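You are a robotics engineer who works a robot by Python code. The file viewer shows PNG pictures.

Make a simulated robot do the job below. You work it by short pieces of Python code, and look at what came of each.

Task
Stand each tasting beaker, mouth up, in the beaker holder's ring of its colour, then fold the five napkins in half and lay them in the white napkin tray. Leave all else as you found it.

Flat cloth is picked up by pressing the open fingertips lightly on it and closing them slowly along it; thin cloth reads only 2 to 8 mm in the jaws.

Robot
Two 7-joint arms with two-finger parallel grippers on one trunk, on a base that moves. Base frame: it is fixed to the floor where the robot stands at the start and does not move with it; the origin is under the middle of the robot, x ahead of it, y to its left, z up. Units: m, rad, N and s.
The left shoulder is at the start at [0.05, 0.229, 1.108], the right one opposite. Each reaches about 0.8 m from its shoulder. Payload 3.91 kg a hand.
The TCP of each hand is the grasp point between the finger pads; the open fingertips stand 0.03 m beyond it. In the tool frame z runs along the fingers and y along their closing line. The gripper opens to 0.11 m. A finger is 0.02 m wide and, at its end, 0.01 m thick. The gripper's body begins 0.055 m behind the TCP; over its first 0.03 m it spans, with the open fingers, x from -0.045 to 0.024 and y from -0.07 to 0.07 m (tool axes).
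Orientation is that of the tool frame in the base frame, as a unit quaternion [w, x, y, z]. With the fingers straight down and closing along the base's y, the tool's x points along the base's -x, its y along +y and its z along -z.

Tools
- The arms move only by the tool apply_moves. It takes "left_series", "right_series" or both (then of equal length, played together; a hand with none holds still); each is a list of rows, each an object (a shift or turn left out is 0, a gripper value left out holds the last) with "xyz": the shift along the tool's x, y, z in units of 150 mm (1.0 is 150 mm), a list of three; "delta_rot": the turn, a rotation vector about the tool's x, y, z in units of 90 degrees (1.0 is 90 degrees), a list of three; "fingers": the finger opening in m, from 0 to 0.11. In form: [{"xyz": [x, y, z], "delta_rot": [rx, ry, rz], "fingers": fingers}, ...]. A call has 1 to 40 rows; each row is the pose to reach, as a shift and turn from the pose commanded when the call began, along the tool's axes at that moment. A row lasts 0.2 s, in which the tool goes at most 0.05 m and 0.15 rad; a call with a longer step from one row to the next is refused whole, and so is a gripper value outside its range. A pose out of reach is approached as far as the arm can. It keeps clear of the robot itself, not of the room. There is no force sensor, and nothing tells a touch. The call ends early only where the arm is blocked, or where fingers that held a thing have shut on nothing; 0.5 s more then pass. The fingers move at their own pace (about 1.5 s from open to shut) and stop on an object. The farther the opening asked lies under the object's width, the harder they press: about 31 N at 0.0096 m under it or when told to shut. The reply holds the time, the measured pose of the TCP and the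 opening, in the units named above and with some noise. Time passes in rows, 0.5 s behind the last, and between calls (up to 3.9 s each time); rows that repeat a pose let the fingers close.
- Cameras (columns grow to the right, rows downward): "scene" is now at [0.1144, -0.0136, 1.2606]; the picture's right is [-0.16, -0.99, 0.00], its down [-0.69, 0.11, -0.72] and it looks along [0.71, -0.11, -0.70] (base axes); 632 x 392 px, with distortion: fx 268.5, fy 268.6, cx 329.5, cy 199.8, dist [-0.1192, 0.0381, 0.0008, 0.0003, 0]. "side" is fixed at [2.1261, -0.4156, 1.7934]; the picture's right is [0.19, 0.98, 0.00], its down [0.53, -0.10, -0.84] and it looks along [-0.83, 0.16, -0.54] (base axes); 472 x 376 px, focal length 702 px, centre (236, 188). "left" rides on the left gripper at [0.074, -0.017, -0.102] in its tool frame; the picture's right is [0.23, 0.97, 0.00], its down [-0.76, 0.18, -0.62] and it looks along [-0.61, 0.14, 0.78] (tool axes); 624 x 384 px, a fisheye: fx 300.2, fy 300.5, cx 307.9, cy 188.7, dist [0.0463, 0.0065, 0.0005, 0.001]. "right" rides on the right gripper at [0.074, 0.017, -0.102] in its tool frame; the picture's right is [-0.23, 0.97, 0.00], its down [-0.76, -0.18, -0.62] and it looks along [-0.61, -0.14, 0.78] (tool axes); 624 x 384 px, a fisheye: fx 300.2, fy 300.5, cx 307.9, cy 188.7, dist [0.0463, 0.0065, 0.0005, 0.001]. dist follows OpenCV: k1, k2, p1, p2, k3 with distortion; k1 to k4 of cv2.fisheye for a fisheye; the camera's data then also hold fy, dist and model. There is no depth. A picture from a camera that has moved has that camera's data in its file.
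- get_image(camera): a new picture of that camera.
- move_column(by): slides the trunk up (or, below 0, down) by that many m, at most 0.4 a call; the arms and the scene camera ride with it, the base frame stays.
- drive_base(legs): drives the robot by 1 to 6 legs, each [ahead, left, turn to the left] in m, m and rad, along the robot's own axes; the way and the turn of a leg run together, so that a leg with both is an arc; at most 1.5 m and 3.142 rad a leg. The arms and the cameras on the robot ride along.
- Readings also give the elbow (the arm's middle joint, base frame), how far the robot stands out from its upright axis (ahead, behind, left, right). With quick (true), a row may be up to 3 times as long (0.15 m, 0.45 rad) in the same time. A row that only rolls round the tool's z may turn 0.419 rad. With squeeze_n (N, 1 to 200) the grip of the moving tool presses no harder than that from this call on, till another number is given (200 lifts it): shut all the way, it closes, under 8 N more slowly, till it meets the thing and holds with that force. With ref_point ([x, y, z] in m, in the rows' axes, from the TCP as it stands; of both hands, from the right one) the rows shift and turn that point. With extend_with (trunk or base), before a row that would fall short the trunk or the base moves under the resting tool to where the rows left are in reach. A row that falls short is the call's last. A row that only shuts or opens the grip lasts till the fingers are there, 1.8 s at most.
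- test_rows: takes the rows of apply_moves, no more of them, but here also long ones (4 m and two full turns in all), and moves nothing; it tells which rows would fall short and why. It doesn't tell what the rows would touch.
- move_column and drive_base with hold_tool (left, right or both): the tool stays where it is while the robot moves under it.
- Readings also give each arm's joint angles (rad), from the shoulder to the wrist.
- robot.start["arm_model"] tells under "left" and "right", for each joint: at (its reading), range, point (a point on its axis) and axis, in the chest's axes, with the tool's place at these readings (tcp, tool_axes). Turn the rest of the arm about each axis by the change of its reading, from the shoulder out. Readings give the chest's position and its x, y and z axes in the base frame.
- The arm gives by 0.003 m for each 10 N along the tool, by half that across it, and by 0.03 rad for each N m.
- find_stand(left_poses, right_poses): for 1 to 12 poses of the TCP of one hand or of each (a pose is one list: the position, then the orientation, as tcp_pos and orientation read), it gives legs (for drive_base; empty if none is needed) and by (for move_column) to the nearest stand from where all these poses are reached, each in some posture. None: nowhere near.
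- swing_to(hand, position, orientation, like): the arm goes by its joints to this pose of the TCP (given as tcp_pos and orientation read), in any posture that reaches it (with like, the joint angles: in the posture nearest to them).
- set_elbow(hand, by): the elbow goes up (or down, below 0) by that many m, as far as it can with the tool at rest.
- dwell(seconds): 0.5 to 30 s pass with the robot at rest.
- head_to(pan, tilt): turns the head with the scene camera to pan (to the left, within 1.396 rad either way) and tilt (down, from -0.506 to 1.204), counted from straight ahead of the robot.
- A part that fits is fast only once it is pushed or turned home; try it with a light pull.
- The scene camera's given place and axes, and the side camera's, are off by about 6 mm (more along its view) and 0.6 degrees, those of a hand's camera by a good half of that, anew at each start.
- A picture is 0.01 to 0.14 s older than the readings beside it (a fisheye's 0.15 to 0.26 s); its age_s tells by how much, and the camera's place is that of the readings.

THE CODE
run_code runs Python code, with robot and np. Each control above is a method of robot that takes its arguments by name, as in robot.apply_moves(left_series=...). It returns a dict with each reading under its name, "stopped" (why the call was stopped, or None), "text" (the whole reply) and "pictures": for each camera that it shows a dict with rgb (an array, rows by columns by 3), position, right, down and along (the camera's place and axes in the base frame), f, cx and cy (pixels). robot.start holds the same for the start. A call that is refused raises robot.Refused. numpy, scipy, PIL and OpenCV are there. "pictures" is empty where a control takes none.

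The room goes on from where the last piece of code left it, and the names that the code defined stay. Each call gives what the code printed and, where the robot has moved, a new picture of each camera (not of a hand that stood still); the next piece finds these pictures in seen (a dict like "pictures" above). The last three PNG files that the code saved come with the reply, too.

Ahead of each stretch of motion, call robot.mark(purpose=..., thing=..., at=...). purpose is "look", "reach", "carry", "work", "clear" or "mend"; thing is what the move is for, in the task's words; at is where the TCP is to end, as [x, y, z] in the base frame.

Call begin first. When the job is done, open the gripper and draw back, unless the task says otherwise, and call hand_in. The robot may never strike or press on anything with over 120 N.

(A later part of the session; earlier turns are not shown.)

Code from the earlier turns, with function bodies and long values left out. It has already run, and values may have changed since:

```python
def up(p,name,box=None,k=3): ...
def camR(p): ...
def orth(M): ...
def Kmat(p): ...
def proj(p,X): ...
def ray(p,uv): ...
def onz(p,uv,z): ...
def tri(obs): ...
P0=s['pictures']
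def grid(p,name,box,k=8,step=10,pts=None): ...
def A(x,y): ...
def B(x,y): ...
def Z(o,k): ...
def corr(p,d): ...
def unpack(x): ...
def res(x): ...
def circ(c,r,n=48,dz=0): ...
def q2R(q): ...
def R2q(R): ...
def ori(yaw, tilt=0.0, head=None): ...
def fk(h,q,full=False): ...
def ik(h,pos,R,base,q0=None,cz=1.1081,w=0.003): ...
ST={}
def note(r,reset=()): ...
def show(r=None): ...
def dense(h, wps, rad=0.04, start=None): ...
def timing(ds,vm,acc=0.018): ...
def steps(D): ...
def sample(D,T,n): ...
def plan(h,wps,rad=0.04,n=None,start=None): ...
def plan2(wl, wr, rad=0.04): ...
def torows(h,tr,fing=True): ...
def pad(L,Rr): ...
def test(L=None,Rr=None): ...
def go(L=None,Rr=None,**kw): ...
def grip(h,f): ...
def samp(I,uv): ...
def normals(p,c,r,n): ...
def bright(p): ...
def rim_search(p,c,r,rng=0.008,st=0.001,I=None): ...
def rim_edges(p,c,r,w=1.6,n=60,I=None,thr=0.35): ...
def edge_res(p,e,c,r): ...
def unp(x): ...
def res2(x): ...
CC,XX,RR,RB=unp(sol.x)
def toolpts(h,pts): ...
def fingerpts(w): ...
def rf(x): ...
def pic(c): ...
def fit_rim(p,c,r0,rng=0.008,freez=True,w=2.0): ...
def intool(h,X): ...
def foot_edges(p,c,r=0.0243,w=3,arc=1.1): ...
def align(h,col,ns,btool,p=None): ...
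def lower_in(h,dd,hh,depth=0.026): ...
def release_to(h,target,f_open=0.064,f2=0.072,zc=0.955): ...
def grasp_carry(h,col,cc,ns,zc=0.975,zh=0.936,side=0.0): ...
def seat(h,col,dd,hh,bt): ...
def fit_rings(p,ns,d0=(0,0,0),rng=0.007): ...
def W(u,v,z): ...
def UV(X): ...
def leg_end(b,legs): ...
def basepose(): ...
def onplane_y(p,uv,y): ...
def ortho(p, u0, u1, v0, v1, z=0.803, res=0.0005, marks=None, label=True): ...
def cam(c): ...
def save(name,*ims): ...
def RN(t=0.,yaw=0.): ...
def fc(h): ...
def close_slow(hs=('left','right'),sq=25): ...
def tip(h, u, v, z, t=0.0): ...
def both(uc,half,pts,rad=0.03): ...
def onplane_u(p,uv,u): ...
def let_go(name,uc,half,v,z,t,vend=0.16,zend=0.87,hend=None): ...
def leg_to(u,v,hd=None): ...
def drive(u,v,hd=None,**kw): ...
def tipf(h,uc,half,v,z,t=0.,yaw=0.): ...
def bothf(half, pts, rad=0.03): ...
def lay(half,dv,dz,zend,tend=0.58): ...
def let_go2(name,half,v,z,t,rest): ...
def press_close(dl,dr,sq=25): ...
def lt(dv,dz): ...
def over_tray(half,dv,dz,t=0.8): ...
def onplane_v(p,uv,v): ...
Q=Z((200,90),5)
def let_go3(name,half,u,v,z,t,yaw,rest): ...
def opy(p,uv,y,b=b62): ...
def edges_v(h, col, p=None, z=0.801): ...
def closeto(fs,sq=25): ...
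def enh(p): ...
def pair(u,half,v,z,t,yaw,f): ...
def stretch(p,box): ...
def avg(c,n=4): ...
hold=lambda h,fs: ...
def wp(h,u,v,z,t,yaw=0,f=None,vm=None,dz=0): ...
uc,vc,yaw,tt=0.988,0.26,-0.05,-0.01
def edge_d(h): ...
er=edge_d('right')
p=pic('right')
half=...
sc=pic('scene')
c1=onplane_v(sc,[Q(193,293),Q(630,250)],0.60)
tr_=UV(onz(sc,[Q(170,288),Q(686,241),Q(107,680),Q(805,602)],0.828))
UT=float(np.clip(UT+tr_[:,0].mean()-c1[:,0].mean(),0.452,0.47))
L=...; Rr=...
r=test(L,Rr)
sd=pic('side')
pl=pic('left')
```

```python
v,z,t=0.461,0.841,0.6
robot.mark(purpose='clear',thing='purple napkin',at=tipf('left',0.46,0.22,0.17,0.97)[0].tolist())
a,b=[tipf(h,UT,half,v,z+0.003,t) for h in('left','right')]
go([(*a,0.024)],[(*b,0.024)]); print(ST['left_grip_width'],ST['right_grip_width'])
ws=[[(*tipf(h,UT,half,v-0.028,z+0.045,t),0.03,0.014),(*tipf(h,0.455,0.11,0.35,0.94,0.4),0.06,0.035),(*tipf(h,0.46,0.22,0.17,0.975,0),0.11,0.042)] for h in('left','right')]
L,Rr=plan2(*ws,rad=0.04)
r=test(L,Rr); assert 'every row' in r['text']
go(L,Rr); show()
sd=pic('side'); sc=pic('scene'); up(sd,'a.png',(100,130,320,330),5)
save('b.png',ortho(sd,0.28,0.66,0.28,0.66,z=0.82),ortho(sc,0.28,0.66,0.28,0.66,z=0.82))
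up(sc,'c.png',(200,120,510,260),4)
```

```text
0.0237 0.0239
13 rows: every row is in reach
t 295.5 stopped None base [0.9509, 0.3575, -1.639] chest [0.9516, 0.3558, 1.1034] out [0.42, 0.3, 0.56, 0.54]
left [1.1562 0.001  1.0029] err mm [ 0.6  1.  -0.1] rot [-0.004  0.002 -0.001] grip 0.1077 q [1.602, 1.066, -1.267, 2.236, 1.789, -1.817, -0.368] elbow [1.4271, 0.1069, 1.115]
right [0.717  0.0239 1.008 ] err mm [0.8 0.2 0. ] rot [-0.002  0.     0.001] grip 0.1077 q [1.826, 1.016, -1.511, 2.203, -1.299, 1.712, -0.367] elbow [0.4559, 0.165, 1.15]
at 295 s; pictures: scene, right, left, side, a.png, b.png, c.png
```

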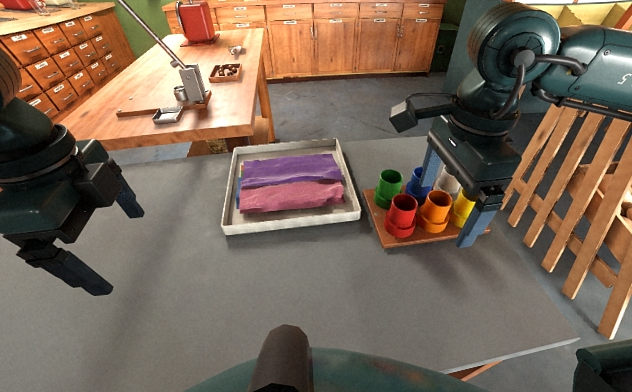

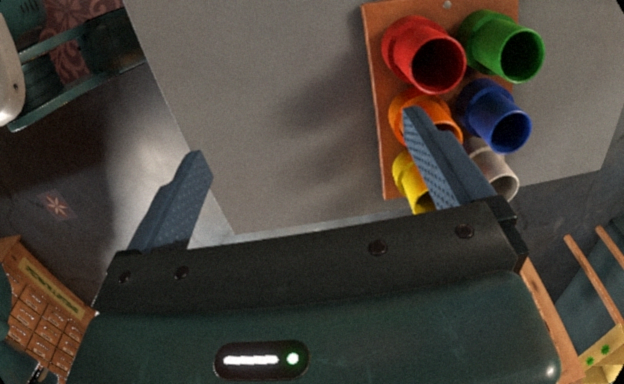

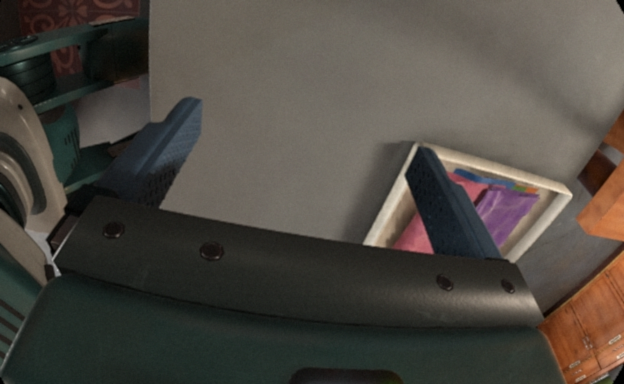

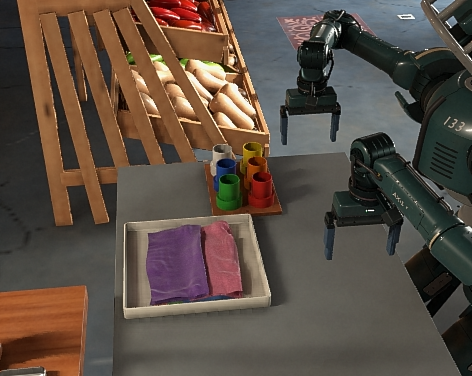

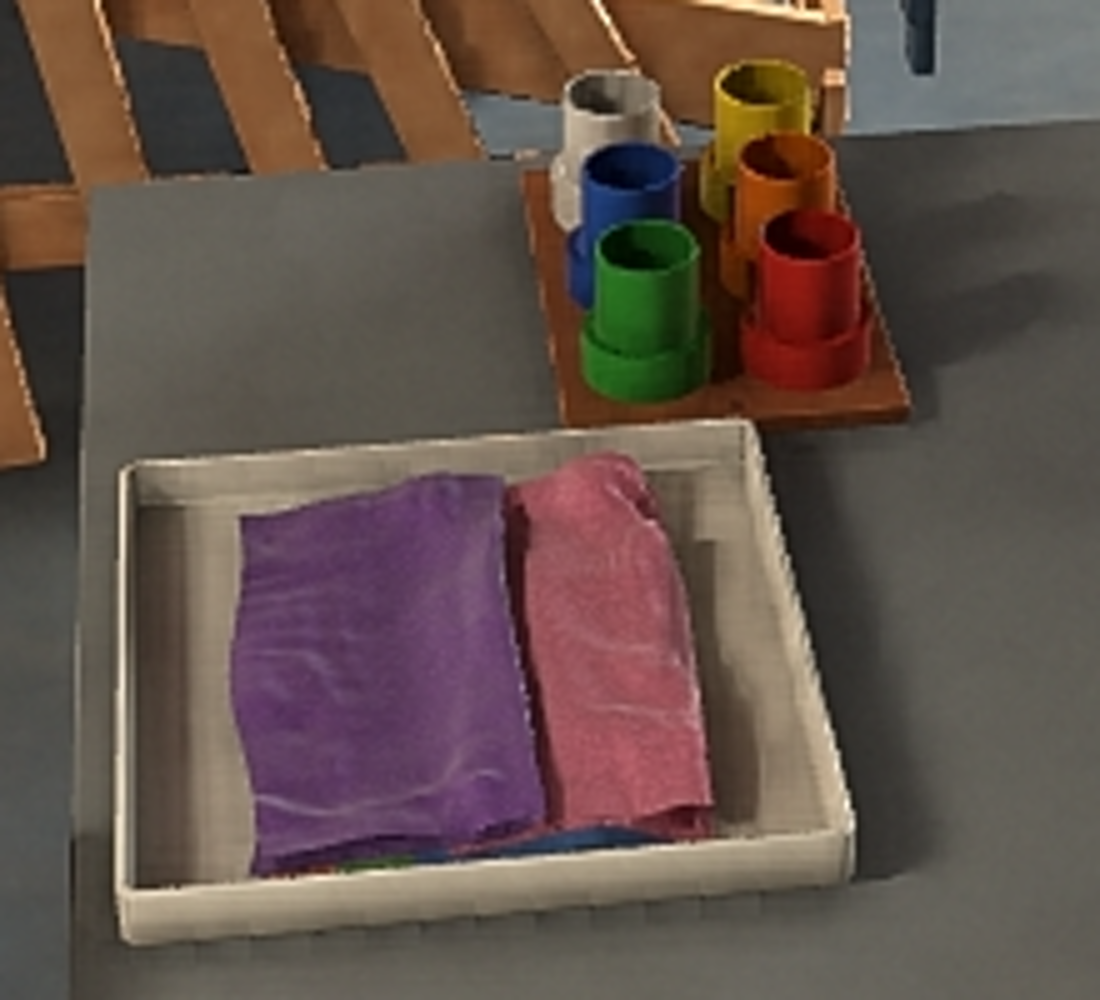

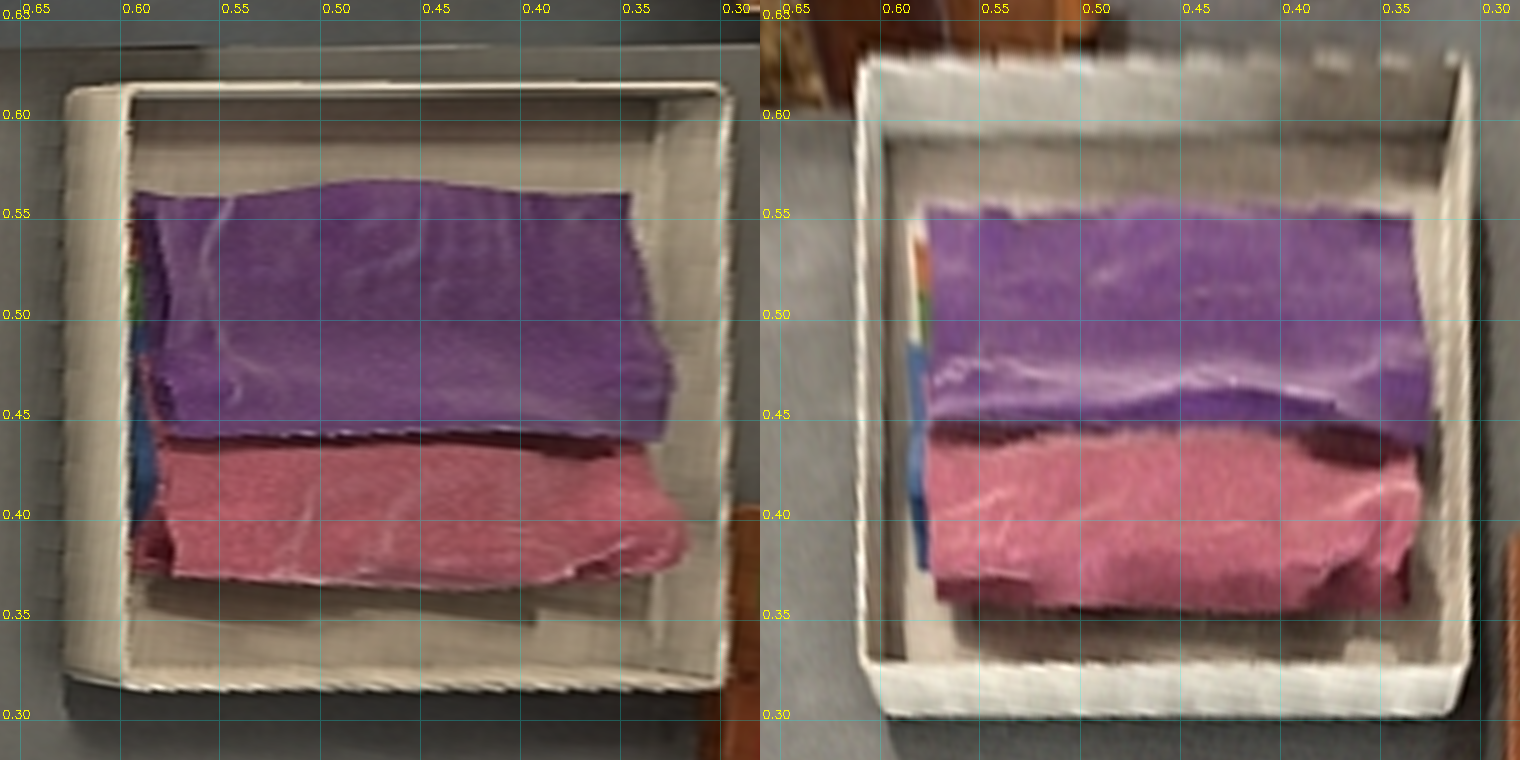

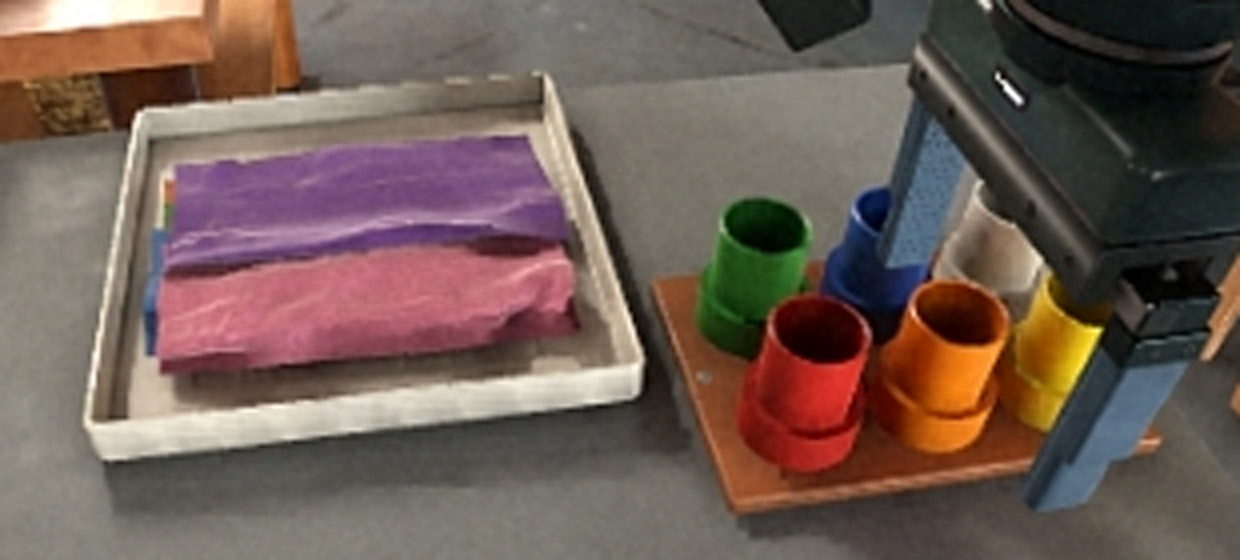

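```python
sd=pic('side'); s0=corr(P0['side'],CC['side'])
for n in[n for n in XX if n[0]=='r']:
    c=XX[n].copy(); c[2]=0.885; sc_,cc=rim_search(sd,c,RB,0.006); print(n,round(sc_,2),((cc-c)*1e3).round(0)[:2])
bl=(0.5*sd['rgb']+0.5*s0['rgb']).astype(np.uint8)
pts=np.vstack([circ([*XX[n][:2],0.885],0.0243) for n in XX if n[0]=='r'])
grid(sd,'a.png',(195,135,295,225),8,10,proj(sd,pts)); up(bl,'b.png',(0,120,472,376),2)
```

```text
r_blue 0.89 [-1.  1.]
r_green 0.79 [ 5. -2.]
r_orange 0.73 [ 4. -2.]
r_red 0.73 [ 4. -1.]
r_white 0.66 [ 5. -2.]
r_yellow 0.79 [ 4. -2.]
at 295 s; pictures: a.png, b.png
```

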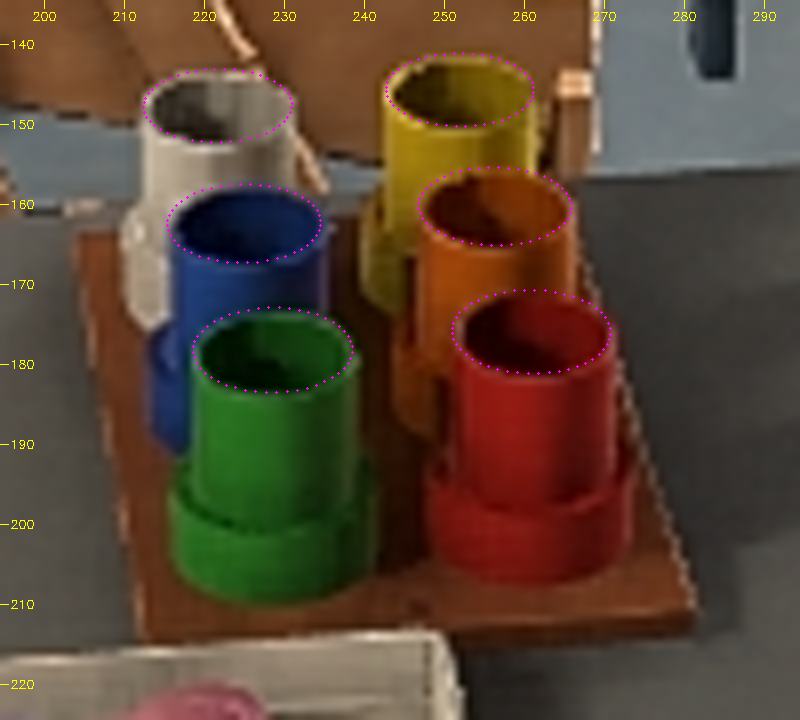

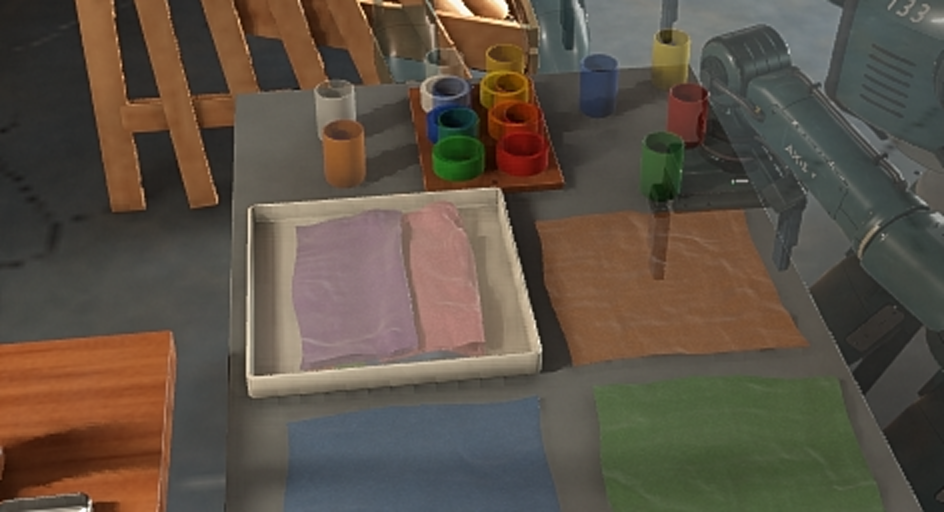

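Request:
hand_in()

```text
Handed in.
```

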